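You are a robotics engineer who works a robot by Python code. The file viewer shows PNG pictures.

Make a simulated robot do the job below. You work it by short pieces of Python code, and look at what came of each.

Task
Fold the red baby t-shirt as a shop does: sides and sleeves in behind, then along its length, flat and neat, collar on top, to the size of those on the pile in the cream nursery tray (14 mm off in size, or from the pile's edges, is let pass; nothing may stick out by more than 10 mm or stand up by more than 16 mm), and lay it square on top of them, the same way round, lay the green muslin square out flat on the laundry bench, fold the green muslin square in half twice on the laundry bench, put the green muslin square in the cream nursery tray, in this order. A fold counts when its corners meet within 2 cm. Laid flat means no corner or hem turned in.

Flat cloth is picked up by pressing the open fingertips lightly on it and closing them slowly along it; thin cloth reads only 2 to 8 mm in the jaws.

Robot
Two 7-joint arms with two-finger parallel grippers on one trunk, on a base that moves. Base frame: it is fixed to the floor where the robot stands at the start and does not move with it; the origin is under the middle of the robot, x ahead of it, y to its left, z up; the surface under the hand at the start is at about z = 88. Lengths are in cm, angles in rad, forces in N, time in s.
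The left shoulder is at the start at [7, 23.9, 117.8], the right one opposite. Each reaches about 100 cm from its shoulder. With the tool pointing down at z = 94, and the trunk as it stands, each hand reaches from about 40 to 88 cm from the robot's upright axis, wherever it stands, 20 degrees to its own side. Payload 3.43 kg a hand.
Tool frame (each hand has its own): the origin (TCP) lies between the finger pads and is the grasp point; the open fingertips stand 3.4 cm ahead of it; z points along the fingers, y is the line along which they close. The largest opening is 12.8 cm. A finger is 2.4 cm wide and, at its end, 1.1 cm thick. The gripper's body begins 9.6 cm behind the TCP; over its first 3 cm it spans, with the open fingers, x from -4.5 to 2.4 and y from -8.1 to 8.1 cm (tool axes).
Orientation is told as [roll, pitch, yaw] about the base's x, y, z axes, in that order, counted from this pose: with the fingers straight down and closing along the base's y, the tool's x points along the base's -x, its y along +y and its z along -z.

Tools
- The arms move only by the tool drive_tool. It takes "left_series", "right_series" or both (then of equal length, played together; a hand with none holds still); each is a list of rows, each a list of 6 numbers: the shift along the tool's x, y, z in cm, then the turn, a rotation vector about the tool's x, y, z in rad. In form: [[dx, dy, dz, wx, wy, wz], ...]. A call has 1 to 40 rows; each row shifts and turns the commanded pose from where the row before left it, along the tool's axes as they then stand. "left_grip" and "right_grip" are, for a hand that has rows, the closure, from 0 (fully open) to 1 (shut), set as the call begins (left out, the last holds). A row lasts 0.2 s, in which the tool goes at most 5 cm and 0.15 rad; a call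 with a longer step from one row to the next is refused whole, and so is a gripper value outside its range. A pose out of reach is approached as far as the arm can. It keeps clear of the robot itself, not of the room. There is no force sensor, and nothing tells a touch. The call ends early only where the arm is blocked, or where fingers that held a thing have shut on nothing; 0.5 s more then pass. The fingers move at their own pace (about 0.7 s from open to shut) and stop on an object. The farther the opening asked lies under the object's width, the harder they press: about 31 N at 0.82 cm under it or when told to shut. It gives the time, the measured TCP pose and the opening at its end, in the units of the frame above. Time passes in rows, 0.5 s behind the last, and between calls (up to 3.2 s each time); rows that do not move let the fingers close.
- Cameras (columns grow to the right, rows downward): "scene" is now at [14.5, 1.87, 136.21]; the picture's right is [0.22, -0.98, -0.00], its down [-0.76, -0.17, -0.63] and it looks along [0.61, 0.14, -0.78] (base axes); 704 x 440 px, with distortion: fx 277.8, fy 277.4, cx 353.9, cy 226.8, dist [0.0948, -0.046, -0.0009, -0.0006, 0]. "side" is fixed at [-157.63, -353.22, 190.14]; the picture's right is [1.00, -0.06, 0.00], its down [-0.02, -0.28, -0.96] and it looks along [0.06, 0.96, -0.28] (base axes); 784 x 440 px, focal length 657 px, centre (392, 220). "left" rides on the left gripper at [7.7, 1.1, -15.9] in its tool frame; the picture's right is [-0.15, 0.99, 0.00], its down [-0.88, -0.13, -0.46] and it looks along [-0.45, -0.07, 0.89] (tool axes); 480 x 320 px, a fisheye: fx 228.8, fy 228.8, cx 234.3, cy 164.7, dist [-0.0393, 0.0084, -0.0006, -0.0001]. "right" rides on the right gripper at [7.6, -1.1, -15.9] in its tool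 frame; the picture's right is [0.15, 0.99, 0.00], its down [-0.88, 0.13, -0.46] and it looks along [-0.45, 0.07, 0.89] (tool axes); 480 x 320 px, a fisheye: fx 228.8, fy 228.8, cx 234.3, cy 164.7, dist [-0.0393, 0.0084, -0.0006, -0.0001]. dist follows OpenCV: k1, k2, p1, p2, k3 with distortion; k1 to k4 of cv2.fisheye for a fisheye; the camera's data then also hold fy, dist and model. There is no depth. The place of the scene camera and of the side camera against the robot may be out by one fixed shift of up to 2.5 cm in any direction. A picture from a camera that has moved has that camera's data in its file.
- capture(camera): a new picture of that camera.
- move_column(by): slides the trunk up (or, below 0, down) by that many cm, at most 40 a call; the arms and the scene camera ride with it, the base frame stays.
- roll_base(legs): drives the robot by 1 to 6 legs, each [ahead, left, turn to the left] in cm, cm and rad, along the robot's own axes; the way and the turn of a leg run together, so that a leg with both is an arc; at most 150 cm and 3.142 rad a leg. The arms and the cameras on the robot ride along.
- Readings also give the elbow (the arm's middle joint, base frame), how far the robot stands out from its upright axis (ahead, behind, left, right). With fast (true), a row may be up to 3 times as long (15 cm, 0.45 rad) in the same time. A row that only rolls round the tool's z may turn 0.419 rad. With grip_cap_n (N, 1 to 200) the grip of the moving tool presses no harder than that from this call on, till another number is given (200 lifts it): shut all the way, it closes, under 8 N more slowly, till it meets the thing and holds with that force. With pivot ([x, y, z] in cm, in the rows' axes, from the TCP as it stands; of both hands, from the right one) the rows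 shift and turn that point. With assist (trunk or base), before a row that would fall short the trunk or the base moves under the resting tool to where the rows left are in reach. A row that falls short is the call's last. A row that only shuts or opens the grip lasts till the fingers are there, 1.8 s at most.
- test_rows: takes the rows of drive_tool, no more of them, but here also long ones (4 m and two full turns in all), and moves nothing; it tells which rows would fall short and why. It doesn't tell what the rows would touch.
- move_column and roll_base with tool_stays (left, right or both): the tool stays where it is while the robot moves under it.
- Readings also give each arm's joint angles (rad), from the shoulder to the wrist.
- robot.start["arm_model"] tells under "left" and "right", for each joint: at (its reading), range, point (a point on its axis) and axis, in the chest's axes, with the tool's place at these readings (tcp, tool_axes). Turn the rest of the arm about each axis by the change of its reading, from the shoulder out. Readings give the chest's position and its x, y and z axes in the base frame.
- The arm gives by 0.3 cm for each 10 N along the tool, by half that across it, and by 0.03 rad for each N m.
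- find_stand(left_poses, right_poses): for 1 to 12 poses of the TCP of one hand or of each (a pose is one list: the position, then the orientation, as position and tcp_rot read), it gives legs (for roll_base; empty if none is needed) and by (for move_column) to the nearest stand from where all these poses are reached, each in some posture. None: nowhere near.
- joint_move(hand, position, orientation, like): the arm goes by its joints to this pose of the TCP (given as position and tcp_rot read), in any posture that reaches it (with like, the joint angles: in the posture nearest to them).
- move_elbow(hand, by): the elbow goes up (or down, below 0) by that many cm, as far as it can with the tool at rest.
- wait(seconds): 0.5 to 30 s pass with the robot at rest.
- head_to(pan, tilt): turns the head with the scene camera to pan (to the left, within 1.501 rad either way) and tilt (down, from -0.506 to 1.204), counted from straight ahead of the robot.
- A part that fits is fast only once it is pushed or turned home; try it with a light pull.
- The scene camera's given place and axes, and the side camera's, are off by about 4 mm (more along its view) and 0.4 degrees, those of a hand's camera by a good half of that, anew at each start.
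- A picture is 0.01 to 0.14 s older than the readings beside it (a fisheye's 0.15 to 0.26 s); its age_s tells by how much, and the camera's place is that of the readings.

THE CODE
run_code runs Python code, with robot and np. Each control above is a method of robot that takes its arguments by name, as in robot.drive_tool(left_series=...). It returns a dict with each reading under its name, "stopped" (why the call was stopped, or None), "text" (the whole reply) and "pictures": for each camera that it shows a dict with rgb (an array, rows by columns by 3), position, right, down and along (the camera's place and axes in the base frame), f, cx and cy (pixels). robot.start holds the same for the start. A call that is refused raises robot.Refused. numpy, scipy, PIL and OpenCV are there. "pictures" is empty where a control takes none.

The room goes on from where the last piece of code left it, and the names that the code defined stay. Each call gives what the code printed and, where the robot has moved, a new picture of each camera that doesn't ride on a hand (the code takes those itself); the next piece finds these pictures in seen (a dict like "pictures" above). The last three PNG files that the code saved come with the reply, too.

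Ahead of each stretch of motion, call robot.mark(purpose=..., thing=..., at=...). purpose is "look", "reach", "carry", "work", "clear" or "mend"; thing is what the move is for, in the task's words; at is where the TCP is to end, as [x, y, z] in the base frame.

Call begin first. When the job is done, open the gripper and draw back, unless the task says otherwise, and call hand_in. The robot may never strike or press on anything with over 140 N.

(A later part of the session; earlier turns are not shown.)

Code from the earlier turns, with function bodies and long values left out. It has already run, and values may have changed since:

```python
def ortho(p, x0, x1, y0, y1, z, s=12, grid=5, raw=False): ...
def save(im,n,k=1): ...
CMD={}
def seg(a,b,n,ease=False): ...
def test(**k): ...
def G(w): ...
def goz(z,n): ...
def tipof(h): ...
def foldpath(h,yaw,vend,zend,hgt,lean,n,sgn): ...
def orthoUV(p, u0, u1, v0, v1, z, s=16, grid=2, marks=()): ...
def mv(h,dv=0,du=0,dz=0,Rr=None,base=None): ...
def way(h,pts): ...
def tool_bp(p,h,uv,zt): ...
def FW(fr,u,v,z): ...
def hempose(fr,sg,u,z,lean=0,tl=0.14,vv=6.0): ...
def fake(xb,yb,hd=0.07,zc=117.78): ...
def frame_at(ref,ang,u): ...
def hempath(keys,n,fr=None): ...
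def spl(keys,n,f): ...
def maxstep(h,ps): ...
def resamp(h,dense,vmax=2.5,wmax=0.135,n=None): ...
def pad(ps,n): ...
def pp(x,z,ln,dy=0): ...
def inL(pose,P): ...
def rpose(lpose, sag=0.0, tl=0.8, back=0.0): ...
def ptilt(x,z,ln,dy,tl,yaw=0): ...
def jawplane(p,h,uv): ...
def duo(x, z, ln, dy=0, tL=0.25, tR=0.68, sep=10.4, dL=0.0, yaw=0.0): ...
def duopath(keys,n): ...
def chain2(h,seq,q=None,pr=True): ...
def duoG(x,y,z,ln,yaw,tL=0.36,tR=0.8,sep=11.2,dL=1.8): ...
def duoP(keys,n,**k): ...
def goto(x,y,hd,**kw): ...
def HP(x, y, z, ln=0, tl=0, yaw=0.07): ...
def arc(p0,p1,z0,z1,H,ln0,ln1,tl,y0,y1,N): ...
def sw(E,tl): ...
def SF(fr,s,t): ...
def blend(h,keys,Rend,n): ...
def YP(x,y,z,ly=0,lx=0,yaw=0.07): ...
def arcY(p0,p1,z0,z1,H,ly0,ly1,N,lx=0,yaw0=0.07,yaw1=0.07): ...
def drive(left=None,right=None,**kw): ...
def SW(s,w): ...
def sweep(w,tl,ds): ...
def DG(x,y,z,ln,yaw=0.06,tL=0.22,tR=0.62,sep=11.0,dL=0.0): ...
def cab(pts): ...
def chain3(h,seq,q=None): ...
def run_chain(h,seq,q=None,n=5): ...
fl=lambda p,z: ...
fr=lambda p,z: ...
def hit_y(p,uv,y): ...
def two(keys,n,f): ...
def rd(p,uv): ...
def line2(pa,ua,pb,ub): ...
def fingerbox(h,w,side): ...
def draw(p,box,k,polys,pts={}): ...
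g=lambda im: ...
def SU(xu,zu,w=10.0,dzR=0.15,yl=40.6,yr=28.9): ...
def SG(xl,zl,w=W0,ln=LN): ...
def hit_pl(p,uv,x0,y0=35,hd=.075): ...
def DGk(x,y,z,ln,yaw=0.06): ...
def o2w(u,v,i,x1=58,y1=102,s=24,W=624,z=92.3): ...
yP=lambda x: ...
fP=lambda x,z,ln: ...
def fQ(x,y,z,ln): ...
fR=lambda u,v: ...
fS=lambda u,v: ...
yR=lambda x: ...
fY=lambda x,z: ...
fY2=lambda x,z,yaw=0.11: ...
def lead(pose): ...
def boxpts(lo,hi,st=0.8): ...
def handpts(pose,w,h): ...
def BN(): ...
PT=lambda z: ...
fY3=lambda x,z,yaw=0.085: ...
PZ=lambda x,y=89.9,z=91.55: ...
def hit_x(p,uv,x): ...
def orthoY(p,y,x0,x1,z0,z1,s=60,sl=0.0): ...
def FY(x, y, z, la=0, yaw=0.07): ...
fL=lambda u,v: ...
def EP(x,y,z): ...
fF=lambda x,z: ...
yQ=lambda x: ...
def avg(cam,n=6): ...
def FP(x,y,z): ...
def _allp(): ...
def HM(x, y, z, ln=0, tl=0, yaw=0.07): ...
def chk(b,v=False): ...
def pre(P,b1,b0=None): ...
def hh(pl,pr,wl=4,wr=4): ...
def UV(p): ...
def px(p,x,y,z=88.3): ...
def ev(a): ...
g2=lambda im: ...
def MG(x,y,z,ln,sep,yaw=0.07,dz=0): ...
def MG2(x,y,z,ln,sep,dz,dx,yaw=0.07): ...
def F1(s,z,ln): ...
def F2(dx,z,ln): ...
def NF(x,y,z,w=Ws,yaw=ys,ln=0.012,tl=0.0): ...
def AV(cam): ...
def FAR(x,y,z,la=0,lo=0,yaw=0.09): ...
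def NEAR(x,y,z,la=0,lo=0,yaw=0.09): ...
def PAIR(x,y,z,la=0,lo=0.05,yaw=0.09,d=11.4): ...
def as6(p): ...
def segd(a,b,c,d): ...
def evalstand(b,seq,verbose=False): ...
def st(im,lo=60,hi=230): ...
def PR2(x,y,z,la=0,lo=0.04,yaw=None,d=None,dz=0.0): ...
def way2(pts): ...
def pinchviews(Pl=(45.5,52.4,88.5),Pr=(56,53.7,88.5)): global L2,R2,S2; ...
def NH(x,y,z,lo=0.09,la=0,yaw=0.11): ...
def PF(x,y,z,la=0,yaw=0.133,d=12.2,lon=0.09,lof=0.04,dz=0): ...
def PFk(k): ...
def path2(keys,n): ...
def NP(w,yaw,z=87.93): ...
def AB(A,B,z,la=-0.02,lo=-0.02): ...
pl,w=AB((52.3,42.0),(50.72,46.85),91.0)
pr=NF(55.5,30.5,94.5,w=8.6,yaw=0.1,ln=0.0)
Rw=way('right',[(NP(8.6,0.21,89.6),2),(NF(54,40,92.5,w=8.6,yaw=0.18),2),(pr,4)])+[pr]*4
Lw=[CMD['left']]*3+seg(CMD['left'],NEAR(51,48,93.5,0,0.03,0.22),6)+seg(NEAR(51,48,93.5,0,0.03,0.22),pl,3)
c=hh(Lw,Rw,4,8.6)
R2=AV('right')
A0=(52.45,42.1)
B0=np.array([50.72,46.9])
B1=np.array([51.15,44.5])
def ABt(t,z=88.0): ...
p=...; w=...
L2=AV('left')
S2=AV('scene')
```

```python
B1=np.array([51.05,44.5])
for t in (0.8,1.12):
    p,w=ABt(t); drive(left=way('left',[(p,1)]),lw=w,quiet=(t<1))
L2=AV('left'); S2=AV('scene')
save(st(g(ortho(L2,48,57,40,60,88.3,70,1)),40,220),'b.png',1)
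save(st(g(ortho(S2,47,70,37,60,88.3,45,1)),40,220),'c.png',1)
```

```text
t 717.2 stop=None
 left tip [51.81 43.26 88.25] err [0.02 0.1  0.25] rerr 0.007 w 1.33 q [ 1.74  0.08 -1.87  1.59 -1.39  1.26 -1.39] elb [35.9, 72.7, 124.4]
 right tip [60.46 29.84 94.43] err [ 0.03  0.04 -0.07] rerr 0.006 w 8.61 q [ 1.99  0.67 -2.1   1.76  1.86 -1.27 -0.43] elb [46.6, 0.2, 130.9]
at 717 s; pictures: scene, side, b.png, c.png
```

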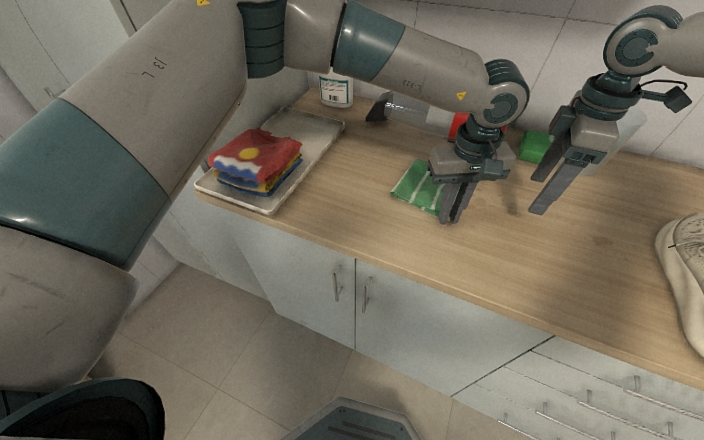

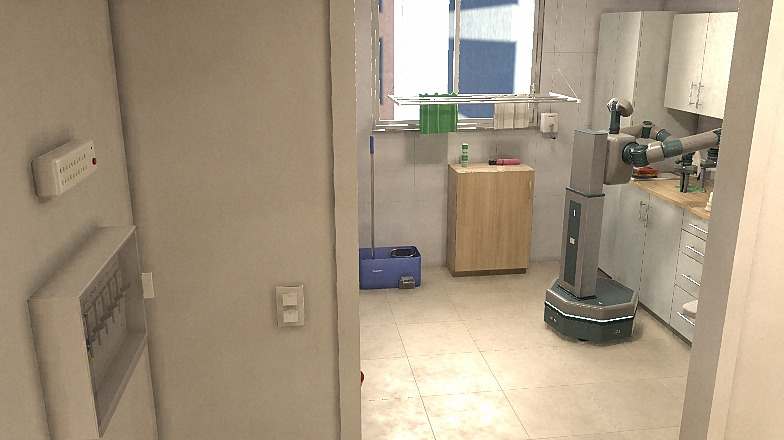

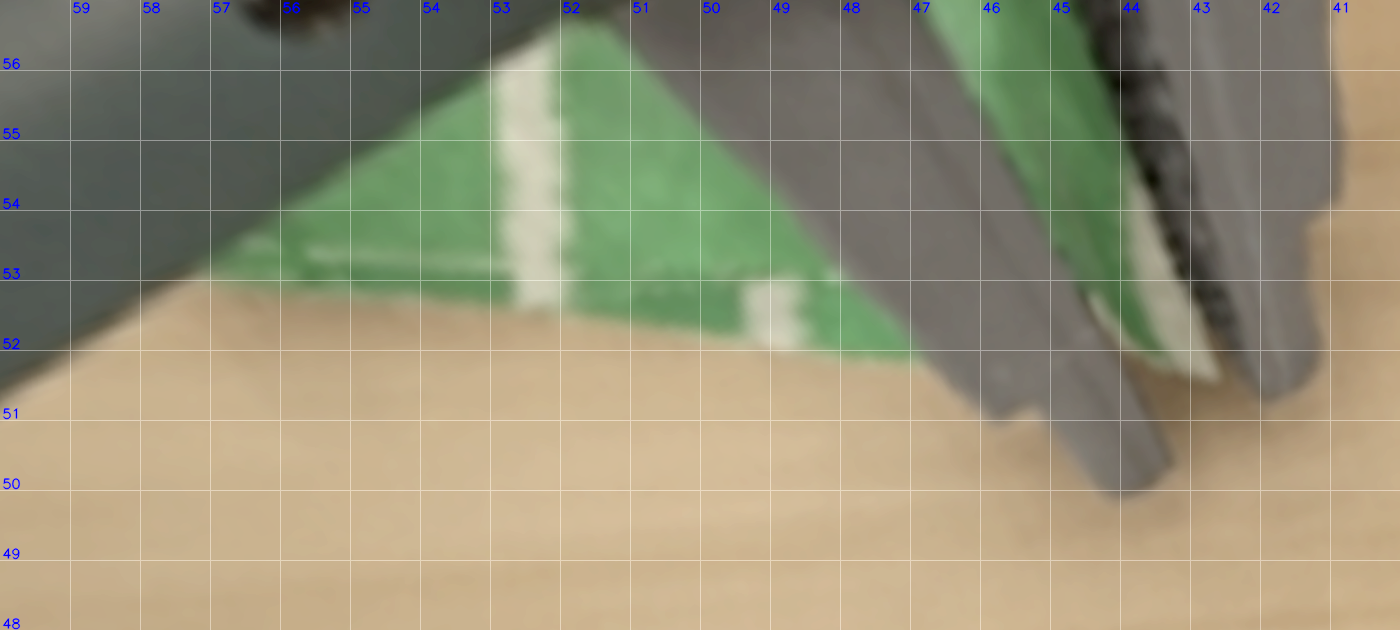

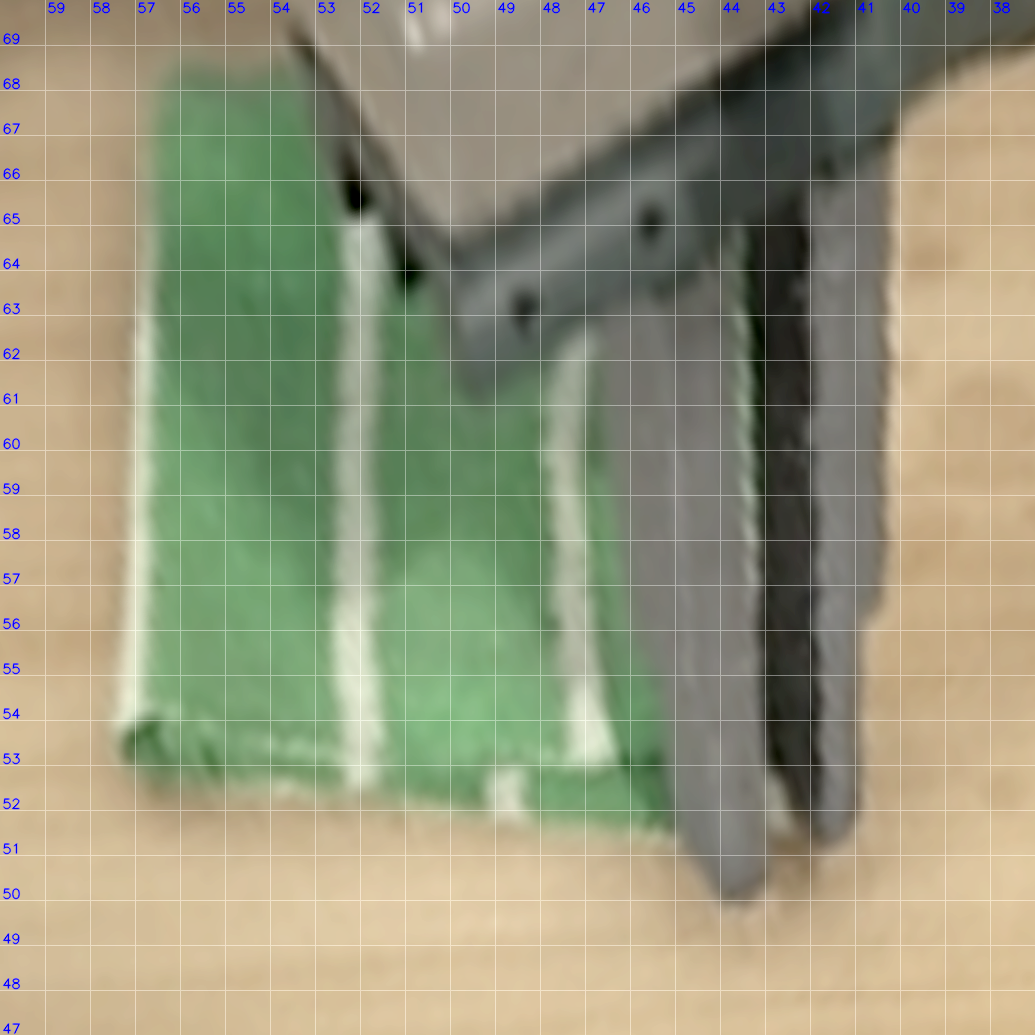

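```python
p,w=ABt(1.12,88.75)
drive(left=way('left',[(p,1)]),quiet=True)
p2,w2=AB((51.2,41.8),(49.8,48.0),91.5)
drive(left=way('left',[(p2,5)]),lw=w2)
L2=AV('left'); S2=AV('scene')
save(st(g(ortho(L2,48,57,40,60,88.3,70,1)),40,220),'b.png',1)
save(st(g(ortho(S2,47,70,37,60,88.3,45,1)),40,220),'c.png',1)
```

```text
t 719.6 stop=None
 left tip [50.51 45.03 91.52] err [0.01 0.13 0.02] rerr 0.002 w 5.25 q [ 1.77  0.14 -1.82  1.65 -1.36  1.33 -1.74] elb [35.0, 74.9, 125.7]
 right tip [60.47 29.83 94.41] err [ 0.04  0.04 -0.09] rerr 0.008 w 8.61 q [ 1.99  0.67 -2.1   1.76  1.86 -1.27 -0.43] elb [46.6, 0.1, 130.9]
at 720 s; pictures: scene, side, b.png, c.png
```

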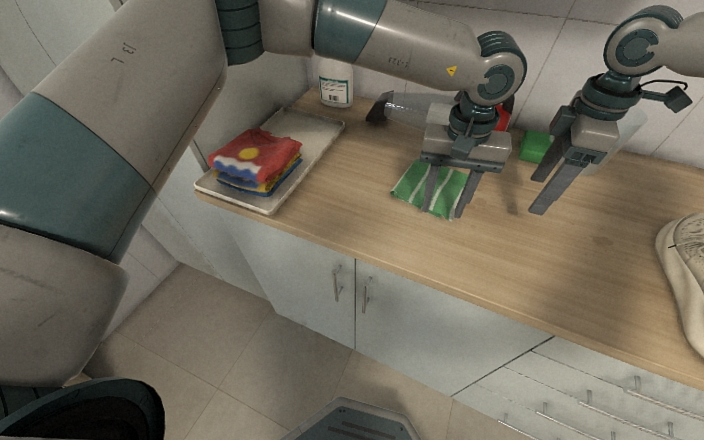

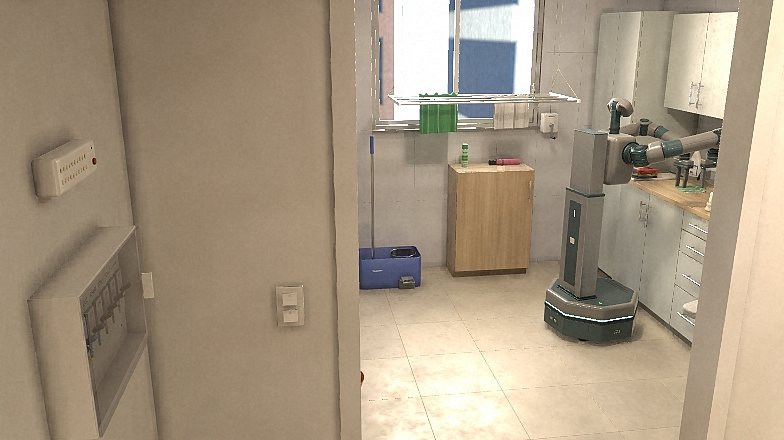

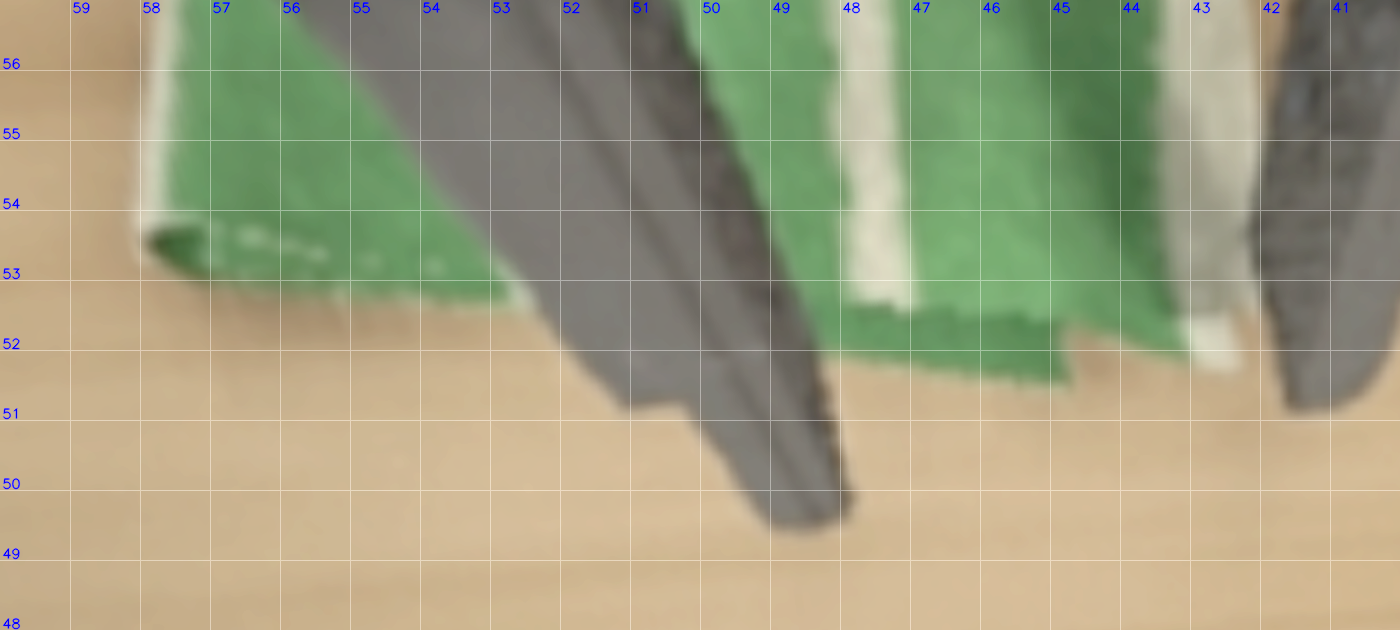

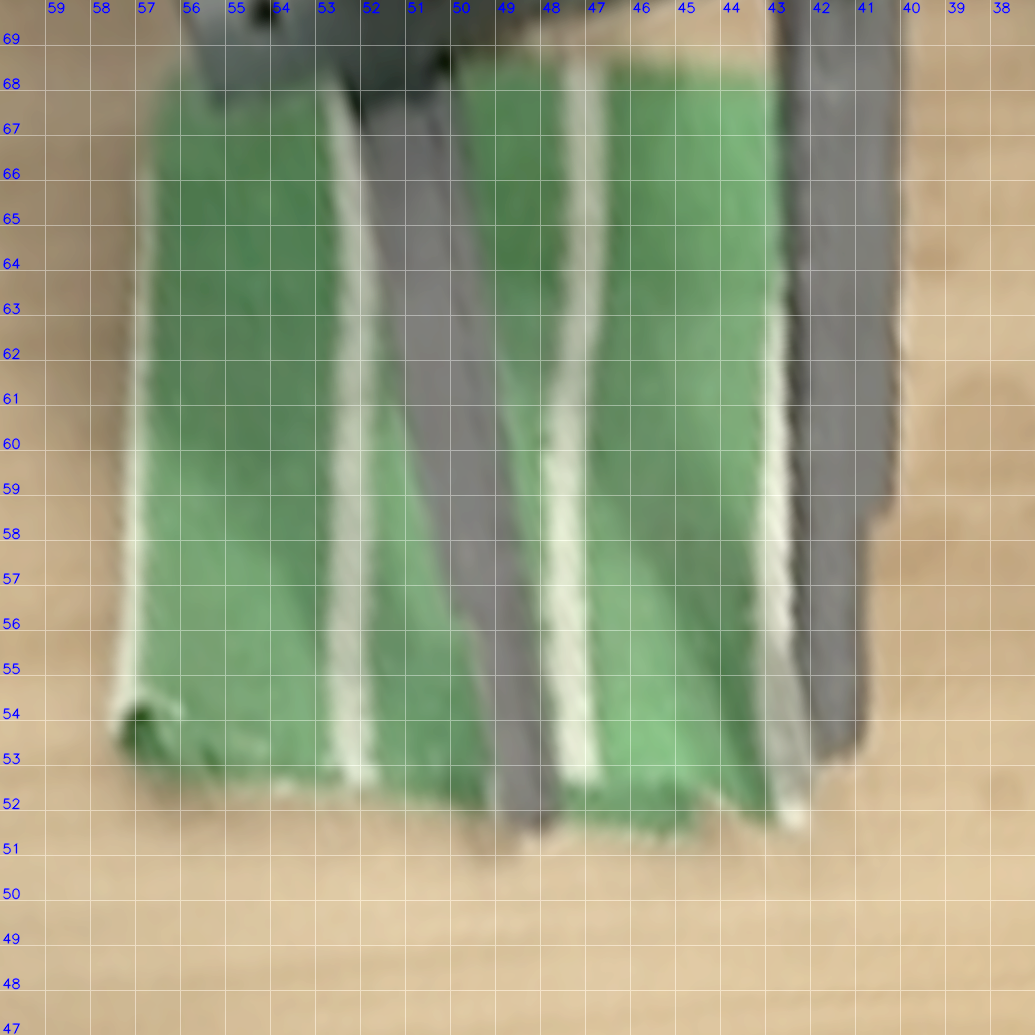

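```python
A0=np.array([52.15,42.0]); B0=np.array([51.0,46.05]); B1=np.array([51.25,44.3])
def ABt(t,z=87.97,dh=0.135):
    B=B0+(B1-B0)*t; d=np.linalg.norm(B-A0)
    return AB(A0,B,z,la=-dh/d,lo=-0.02)
robot.mark(purpose='mend',thing='green muslin square',at=[51.7,43.2,91.4])
p,w=ABt(0); print(w)
drive(left=way('left',[(ABt(0,88.9)[0],4),(p,2)]),lw=w)
L2=AV('left'); a0=st(g(ortho(L2,49,56,40,54,88.3,70,1)),40,220)
for t in (0.25,0.5):
    p,w=ABt(t); drive(left=way('left',[(p,1)]),lw=w,quiet=(t<0.4))
L2=AV('left'); S2=AV('scene')
save(np.vstack([a0,st(g(ortho(L2,49,56,40,54,88.3,70,1)),40,220)]),'b.png',1)
save(st(g(ortho(S2,47,70,37,60,88.3,45,1)),40,220),'c.png',1)
```

```text
3.1101068870041737
t 721.2 stop=None
 left tip [51.61 44.11 88.26] err [0.02 0.08 0.29] rerr 0.004 w 3.13 q [ 1.72  0.12 -1.84  1.6  -1.41  1.29 -1.69] elb [35.7, 74.0, 123.4]
 right tip [60.42 29.83 94.46] err [-0.01  0.03 -0.04] rerr 0.006 w 8.61 q [ 1.99  0.67 -2.1   1.76  1.86 -1.27 -0.43] elb [46.6, 0.1, 130.9]
t 722.6 stop=None
 left tip [51.69 43.76 88.24] err [0.05 0.15 0.27] rerr 0.008 w 2.17 q [ 1.72  0.11 -1.84  1.6  -1.41  1.28 -1.66] elb [35.8, 73.7, 123.4]
 right tip [60.44 29.85 94.43] err [ 0.01  0.05 -0.07] rerr 0.006 w 8.61 q [ 1.99  0.67 -2.1   1.76  1.86 -1.27 -0.43] elb [46.6, 0.2, 130.9]
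at 723 s; pictures: scene, side, b.png, c.png
```

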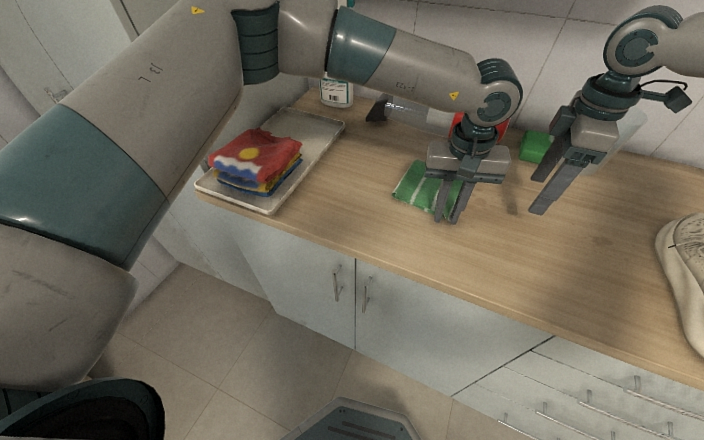

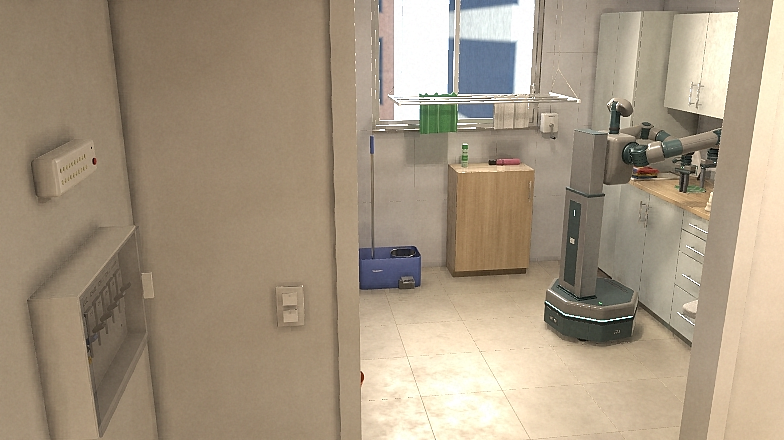

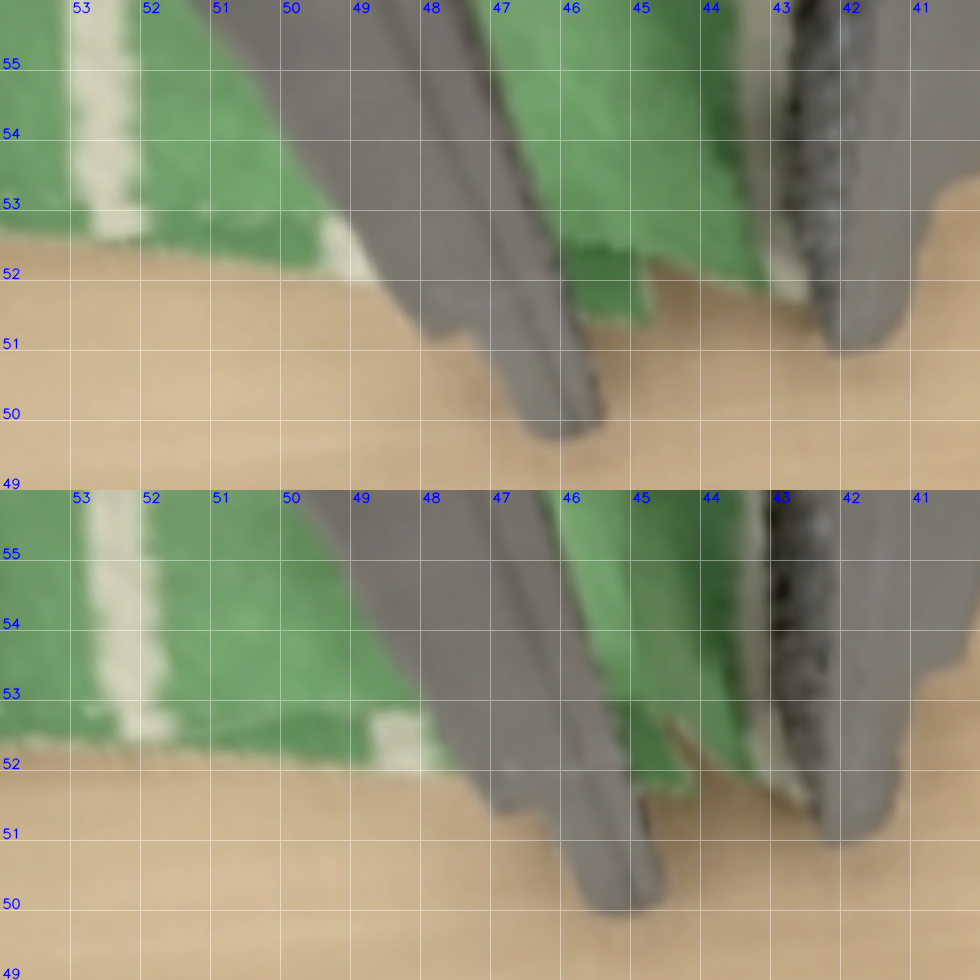

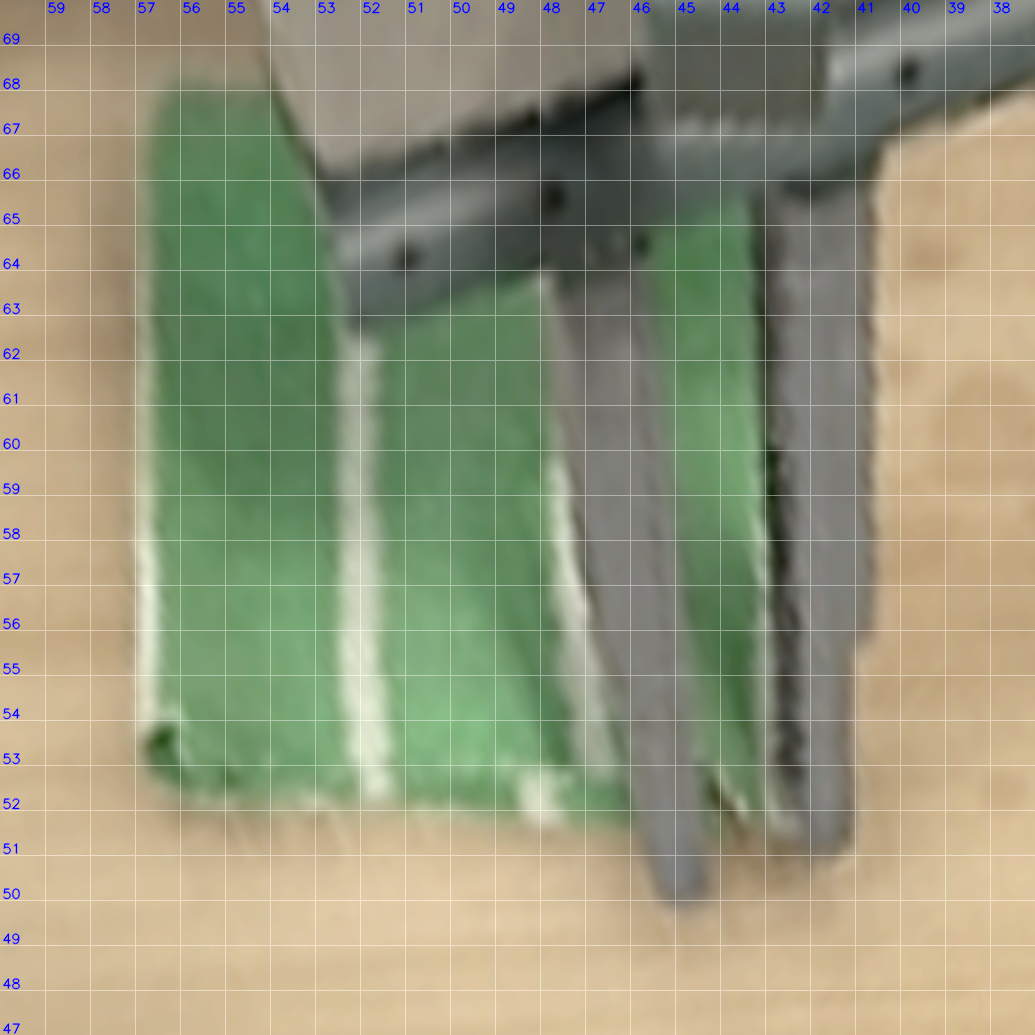

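```python
a0=st(g(ortho(L2,49,56,40,54,88.3,70,1)),40,220)
for t in (0.78,1.03):
    p,w=ABt(t); drive(left=way('left',[(p,1)]),lw=max(w,1.3),quiet=(t<0.9))
L2=AV('left'); S2=AV('scene')
save(np.vstack([a0,st(g(ortho(L2,49,56,40,54,88.3,70,1)),40,220)]),'b.png',1)
save(st(g(ortho(S2,47,70,37,60,88.3,45,1)),40,220),'c.png',1)
```

```text
t 724.4 stop=None
 left tip [51.75 43.33 88.27] err [0.04 0.18 0.3 ] rerr 0.006 w 1.30 q [ 1.72  0.11 -1.84  1.61 -1.42  1.27 -1.58] elb [35.7, 73.8, 123.4]
 right tip [60.43 29.85 94.44] err [ 0.    0.05 -0.06] rerr 0.006 w 8.61 q [ 1.99  0.67 -2.1   1.76  1.86 -1.27 -0.43] elb [46.6, 0.2, 130.9]
at 724 s; pictures: scene, side, b.png, c.png
```

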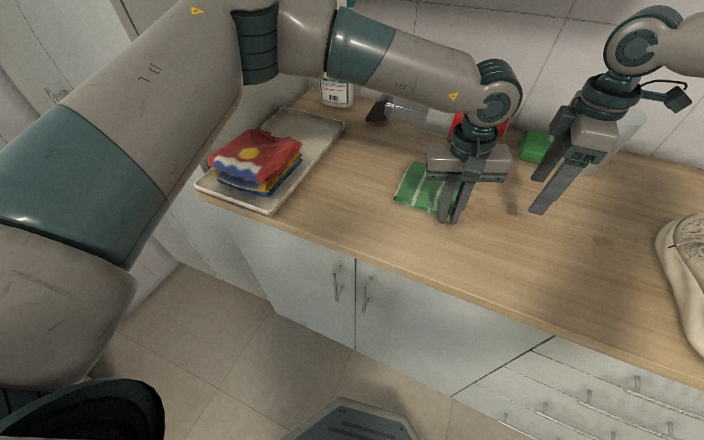

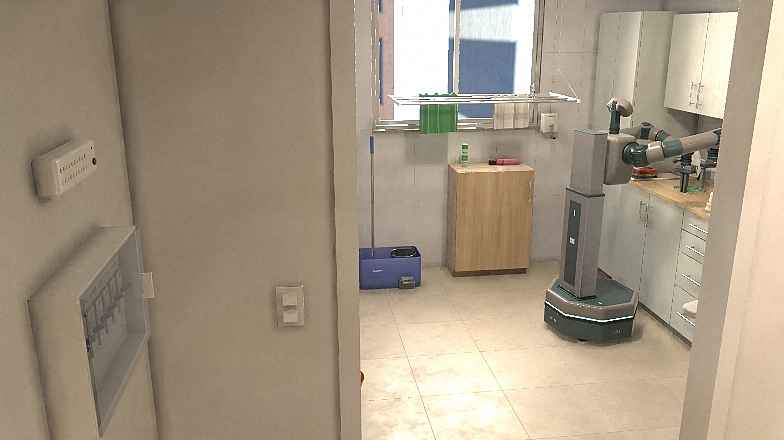

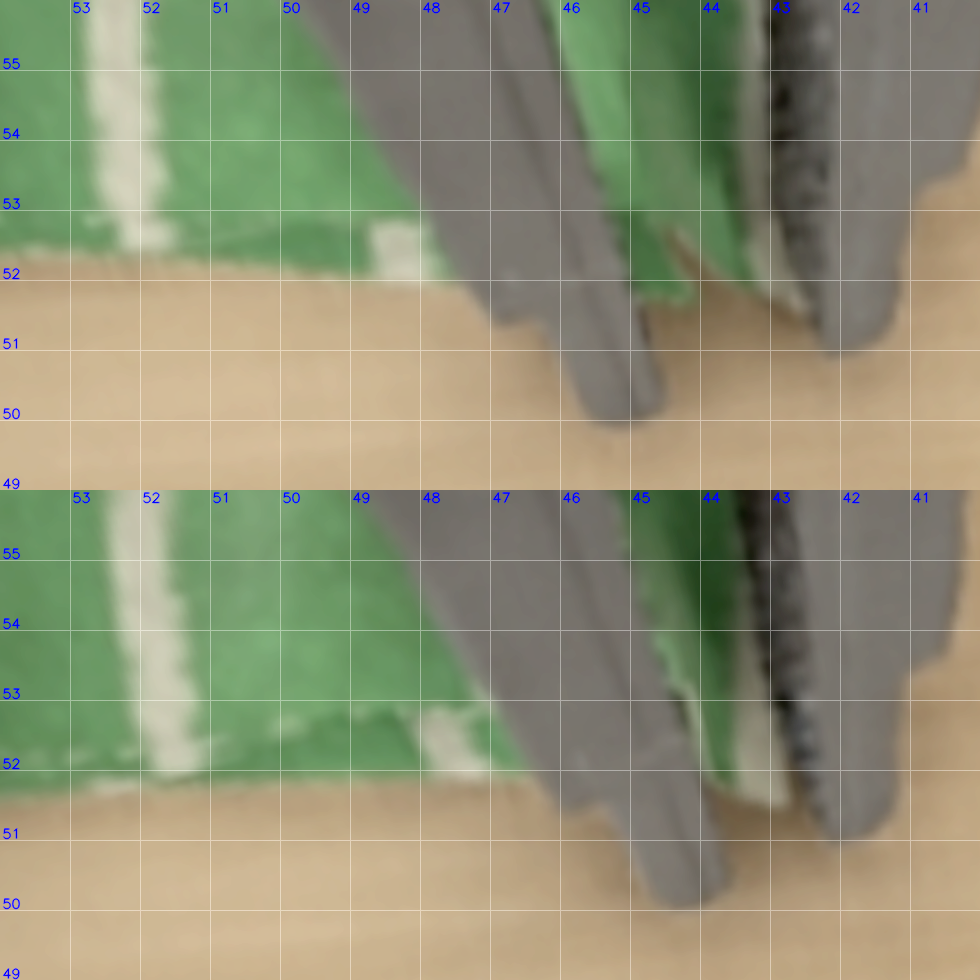

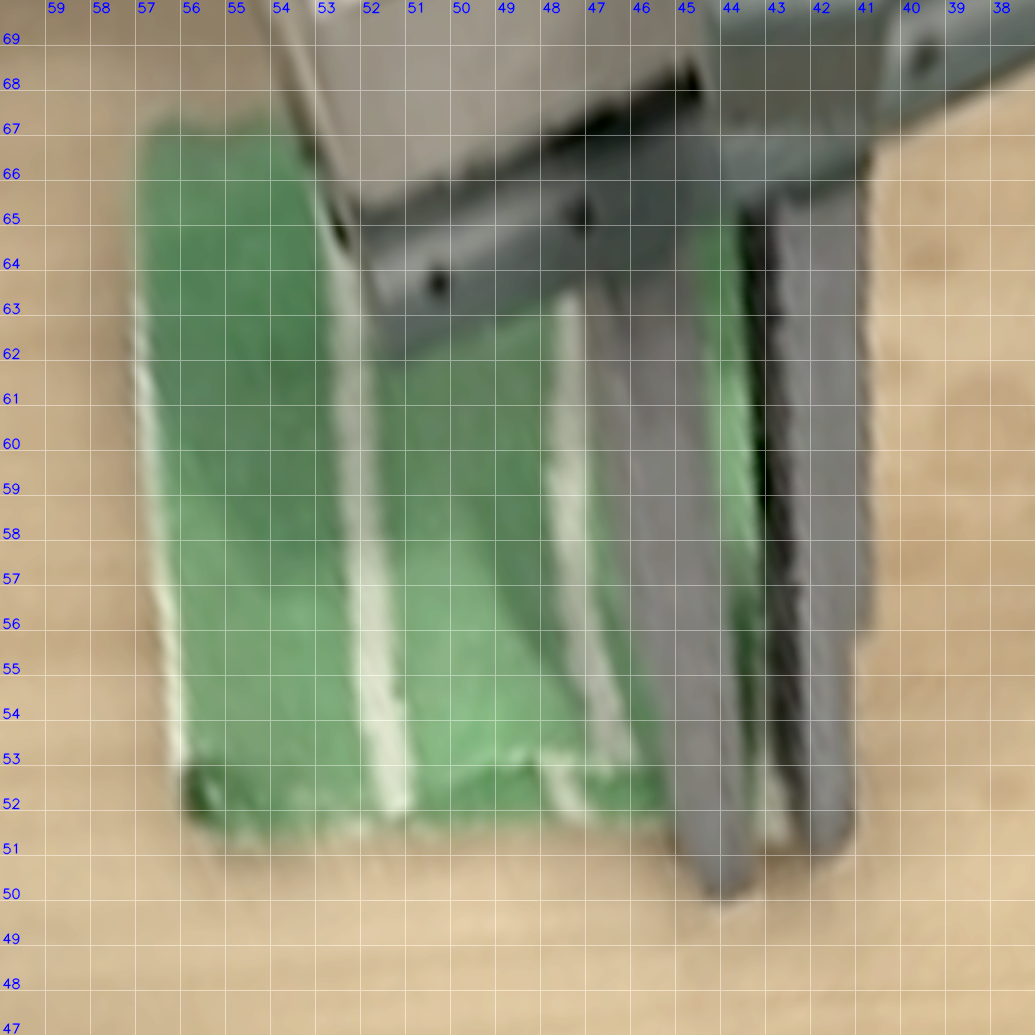

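```python
p,w=ABt(1.03,88.8)
drive(left=way('left',[(p,1)]),quiet=True)
p2,w2=AB((50.6,41.0),(49.6,48.6),92.0)
drive(left=way('left',[(p2,5)]),lw=w2)
L2=AV('left'); S2=AV('scene')
save(st(g(ortho(L2,48,57,40,60,88.3,70,1)),40,220),'b.png',1)
save(st(g(ortho(S2,47,70,37,60,88.3,45,1)),40,220),'c.png',1)
```

```text
t 726.7 stop=None
 left tip [50.07 44.87 91.99] err [-0.03  0.06 -0.01] rerr 0.004 w 6.53 q [ 1.78  0.14 -1.81  1.66 -1.36  1.33 -1.82] elb [34.9, 74.9, 126.1]
 right tip [60.47 29.83 94.42] err [ 0.04  0.04 -0.08] rerr 0.008 w 8.61 q [ 1.99  0.67 -2.1   1.76  1.86 -1.27 -0.43] elb [46.6, 0.1, 130.9]
at 727 s; pictures: scene, side, b.png, c.png
```

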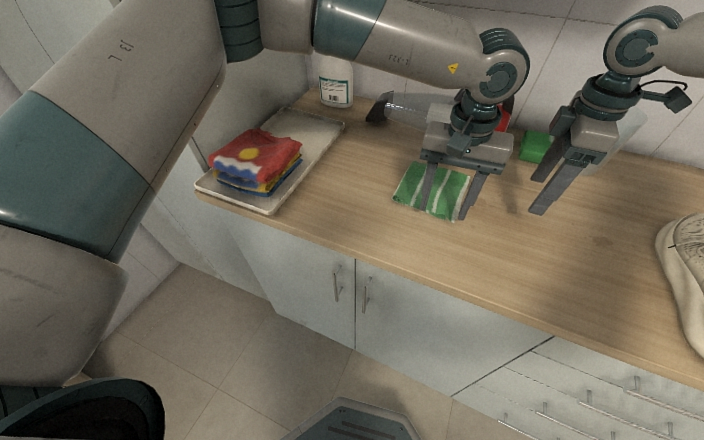

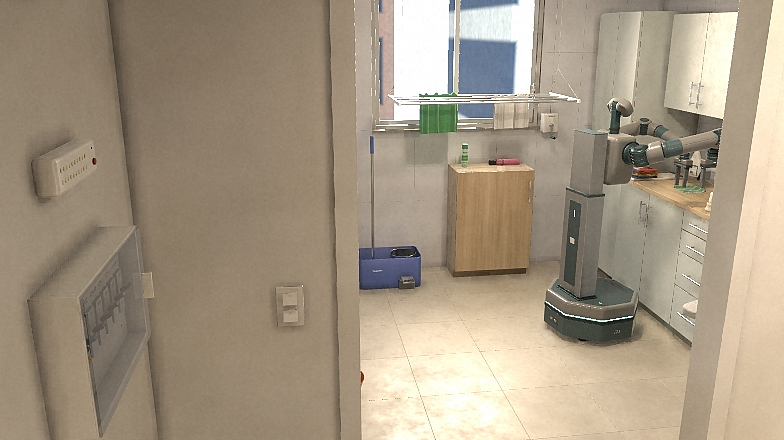

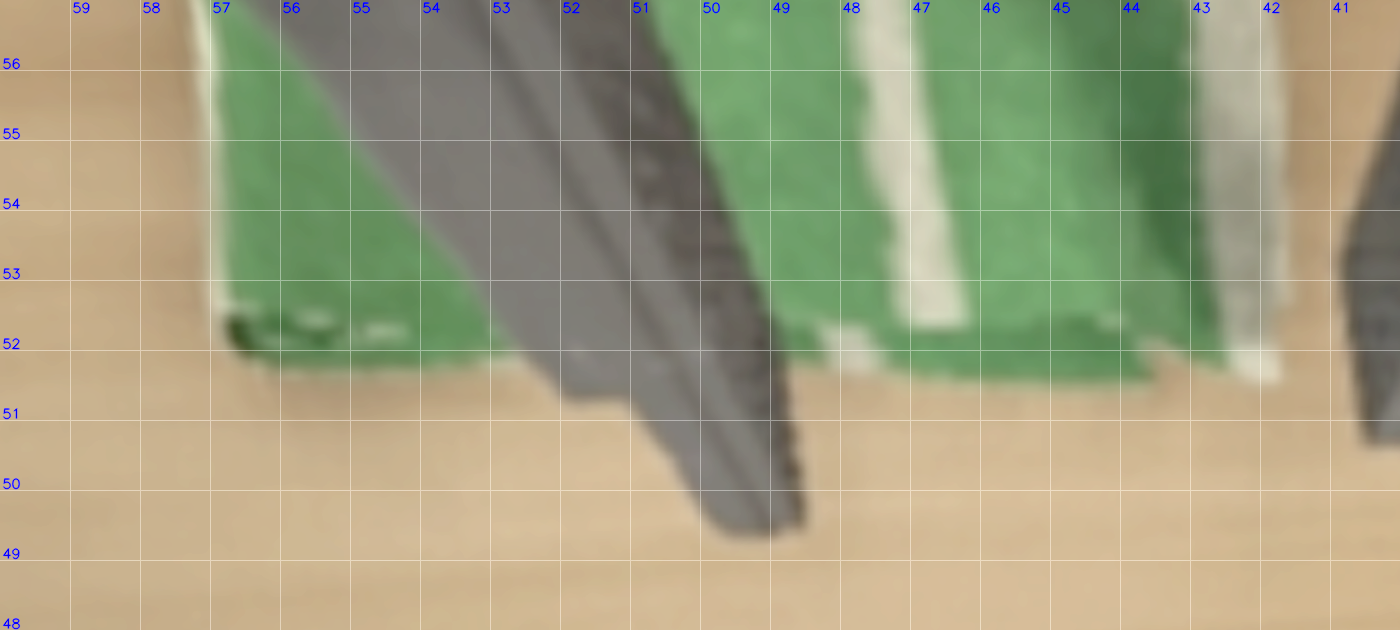

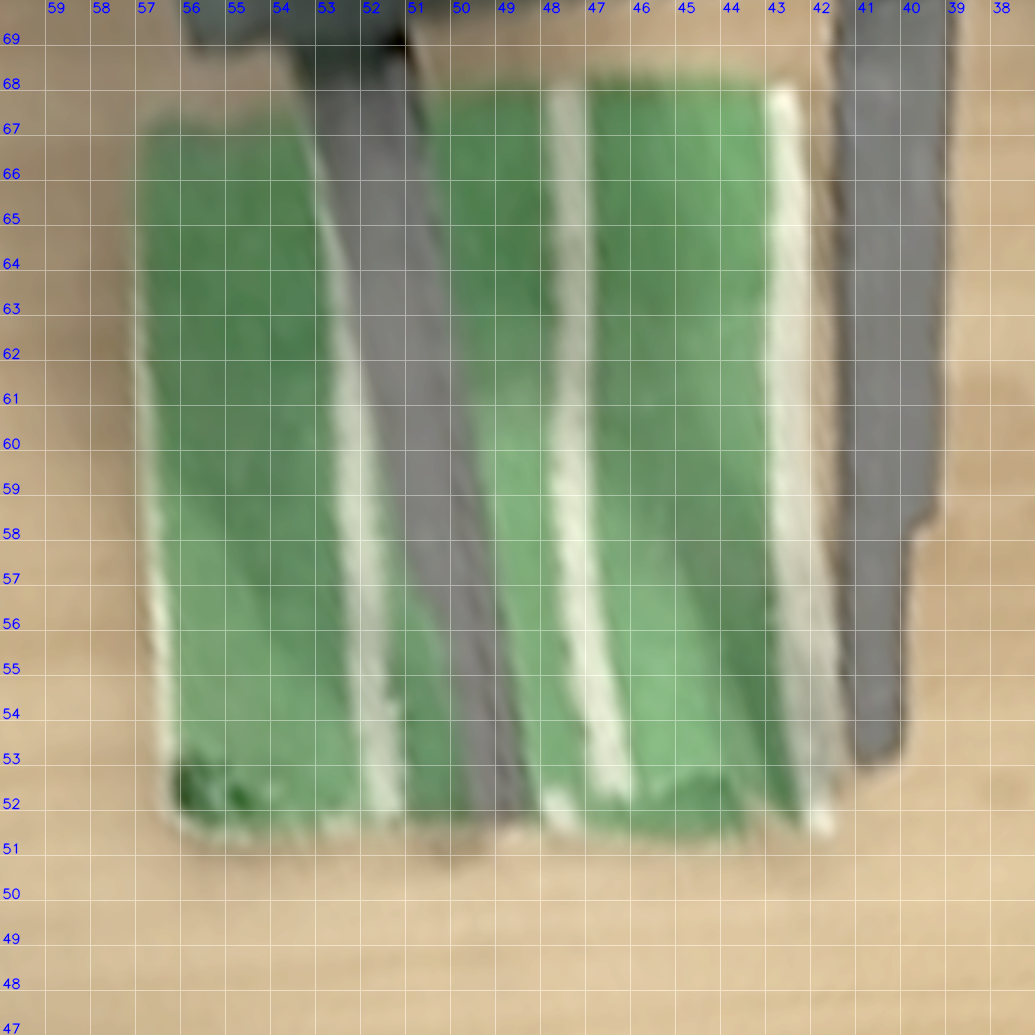

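```python
A0=np.array([52.3,41.3]); B0=np.array([50.87,46.42]); B1=np.array([50.95,44.75])
robot.mark(purpose='mend',thing='green muslin square',at=[51.6,43.0,91.4])
p,w=ABt(0); print(w)
drive(left=way('left',[(ABt(0,88.9)[0],4),(p,2)]),lw=w)
L2=AV('left'); a0=st(g(ortho(L2,49,56,40,54,88.3,70,1)),40,220)
for t in (0.33,0.66,1.0):
    p,w=ABt(t); drive(left=way('left',[(p,1)]),lw=w,quiet=(t<0.9))
L2=AV('left'); S2=AV('scene')
save(np.vstack([a0,st(g(ortho(L2,49,56,40,54,88.3,70,1)),40,220)]),'b.png',1)
save(st(g(ortho(S2,47,70,37,60,88.3,45,1)),40,220),'c.png',1)
```

```text
4.215947704784167
t 728.3 stop=None
 left tip [51.62 43.9  88.24] err [0.02 0.03 0.27] rerr 0.004 w 4.21 q [ 1.72  0.1  -1.85  1.59 -1.4   1.29 -1.7 ] elb [35.8, 73.5, 123.7]
 right tip [60.43 29.84 94.45] err [ 0.    0.04 -0.05] rerr 0.006 w 8.61 q [ 1.99  0.67 -2.1   1.76  1.86 -1.27 -0.43] elb [46.6, 0.2, 131.0]
t 730.8 stop=None
 left tip [51.72 43.17 88.23] err [0.09 0.12 0.26] rerr 0.009 w 2.53 q [ 1.73  0.09 -1.85  1.59 -1.41  1.28 -1.58] elb [35.9, 73.1, 123.7]
 right tip [60.45 29.82 94.43] err [ 0.02  0.03 -0.07] rerr 0.007 w 8.61 q [ 1.99  0.67 -2.1   1.76  1.86 -1.27 -0.43] elb [46.6, 0.2, 130.9]
at 731 s; pictures: scene, side, b.png, c.png
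```

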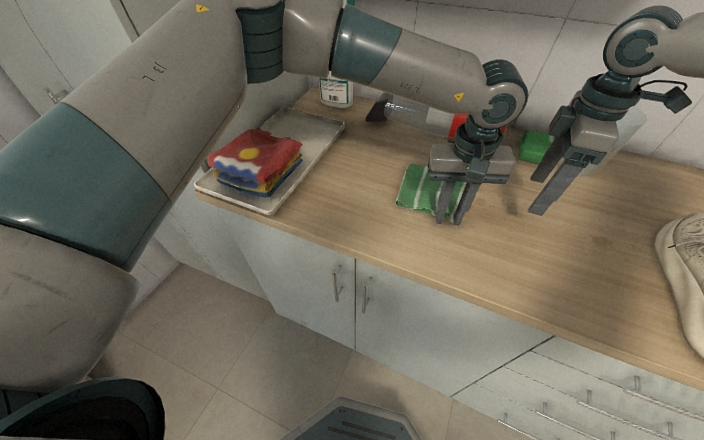

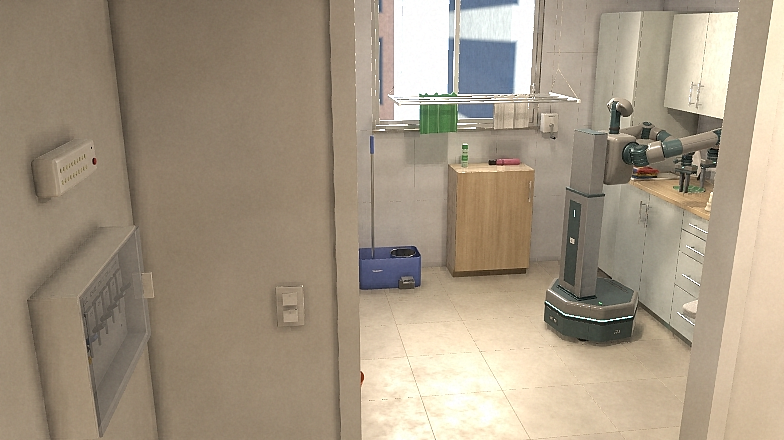

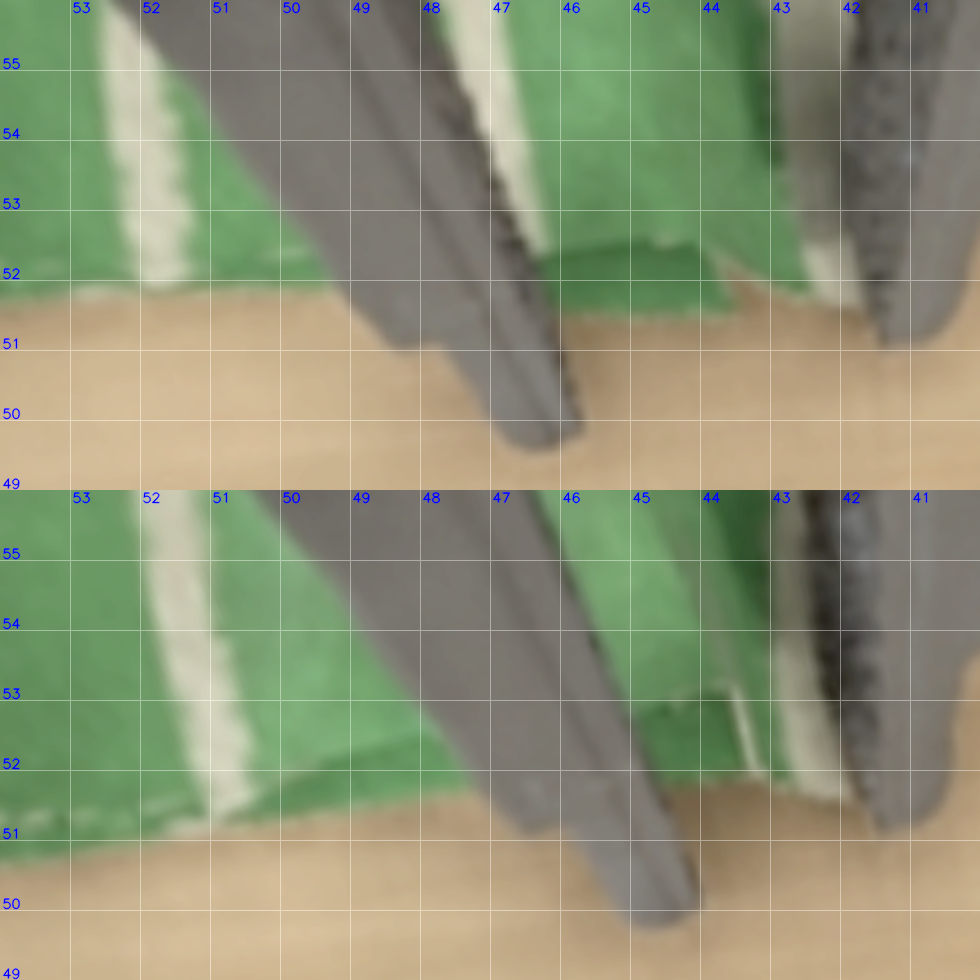

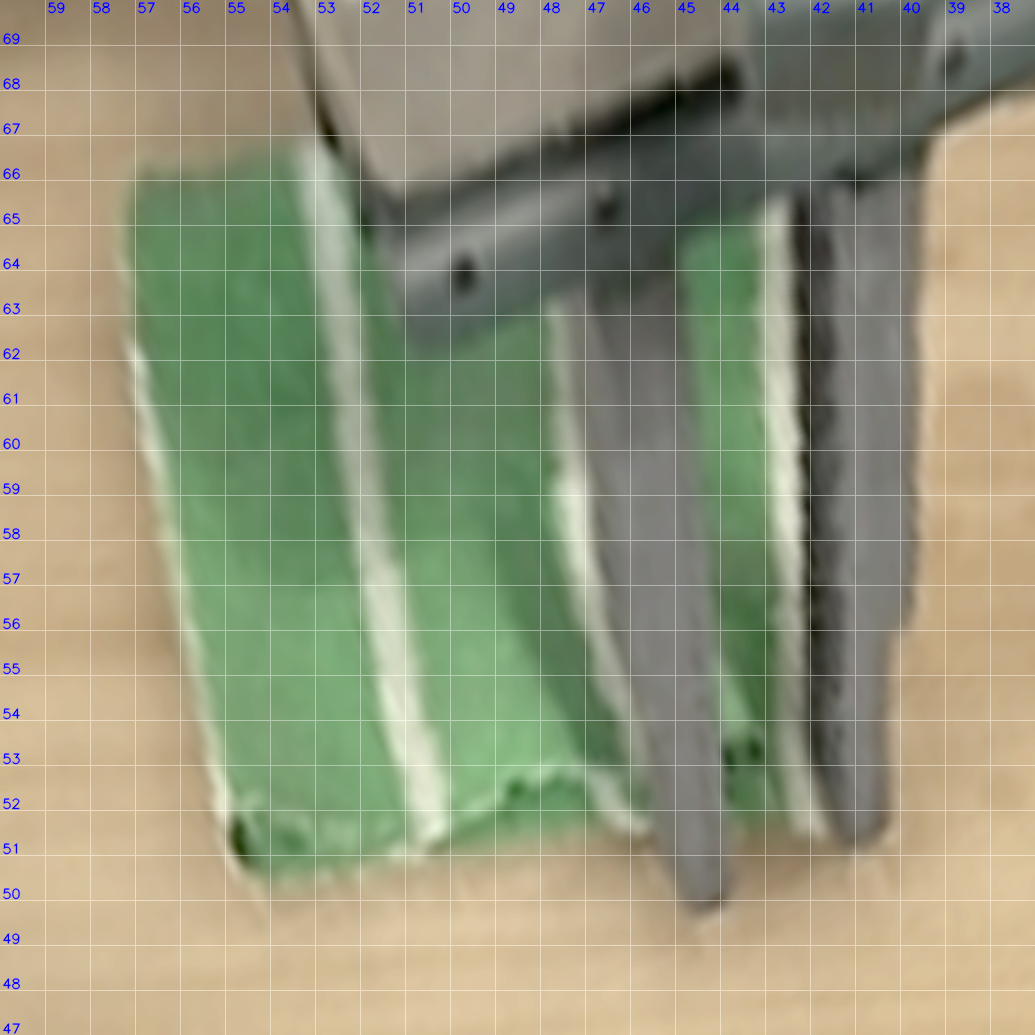

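```python
def ST(x,y,z,lo=0.5,yaw=0.37):
    "lowest fingertip edge at x,y,z"
    e=np.array([np.cos(yaw),np.sin(yaw)]); c=np.array([x,y])-e*1.2*np.cos(lo)
    return FAR(c[0],c[1],z+1.2*np.sin(lo),0,lo,yaw)
pe=ST(54.6,51.2,90.3); tp=pe[0]+3.4*pe[1][:,2]; print(tp)
Rw=blend('right',[[64,35,96,0.3],[64,44,96,0.68],[59,50.5,93.5,0.97],[tp[0],tp[1],tp[2],1]],pe[1],18)
more=[ST(54.6,51.2,88.2),ST(54.4,52.4,88.2)]
print(hh([CMD['left']]*20,Rw+more,2.5,0.5))
print([handpts(p,0.5,'right')[:,0].max().round(1) for p in Rw])
test(right=Rw+more)
```

```text
[53.618 50.819 90.875]
[4.4 5.1 5.3 5.  4.6 4.6 5.  5.8 6.  6.2 6.4 6.6 6.5 6.2 5.6 4.7 3.5 2.2 2.2 2.4]
[np.float64(70.3), np.float64(71.7), np.float64(73.0), np.float64(75.0), np.float64(77.3), np.float64(79.3), np.float64(80.9), np.float64(81.9), np.float64(82.1), np.float64(81.7), np.float64(81.0), np.float64(80.0), np.float64(78.7), np.float64(77.6), np.float64(76.5), np.float64(75.3), np.float64(74.1), np.float64(73.0)]
right hand would fall short: row 20 (row 20: the arm would meet the other arm; short by 0.6 cm and 0.0 rad; the last pose is in reach with the trunk moved by -5.0 cm; with assist the robot looks for a place from which the rows are in reach)
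at 731 s; pictures: scene, side
```

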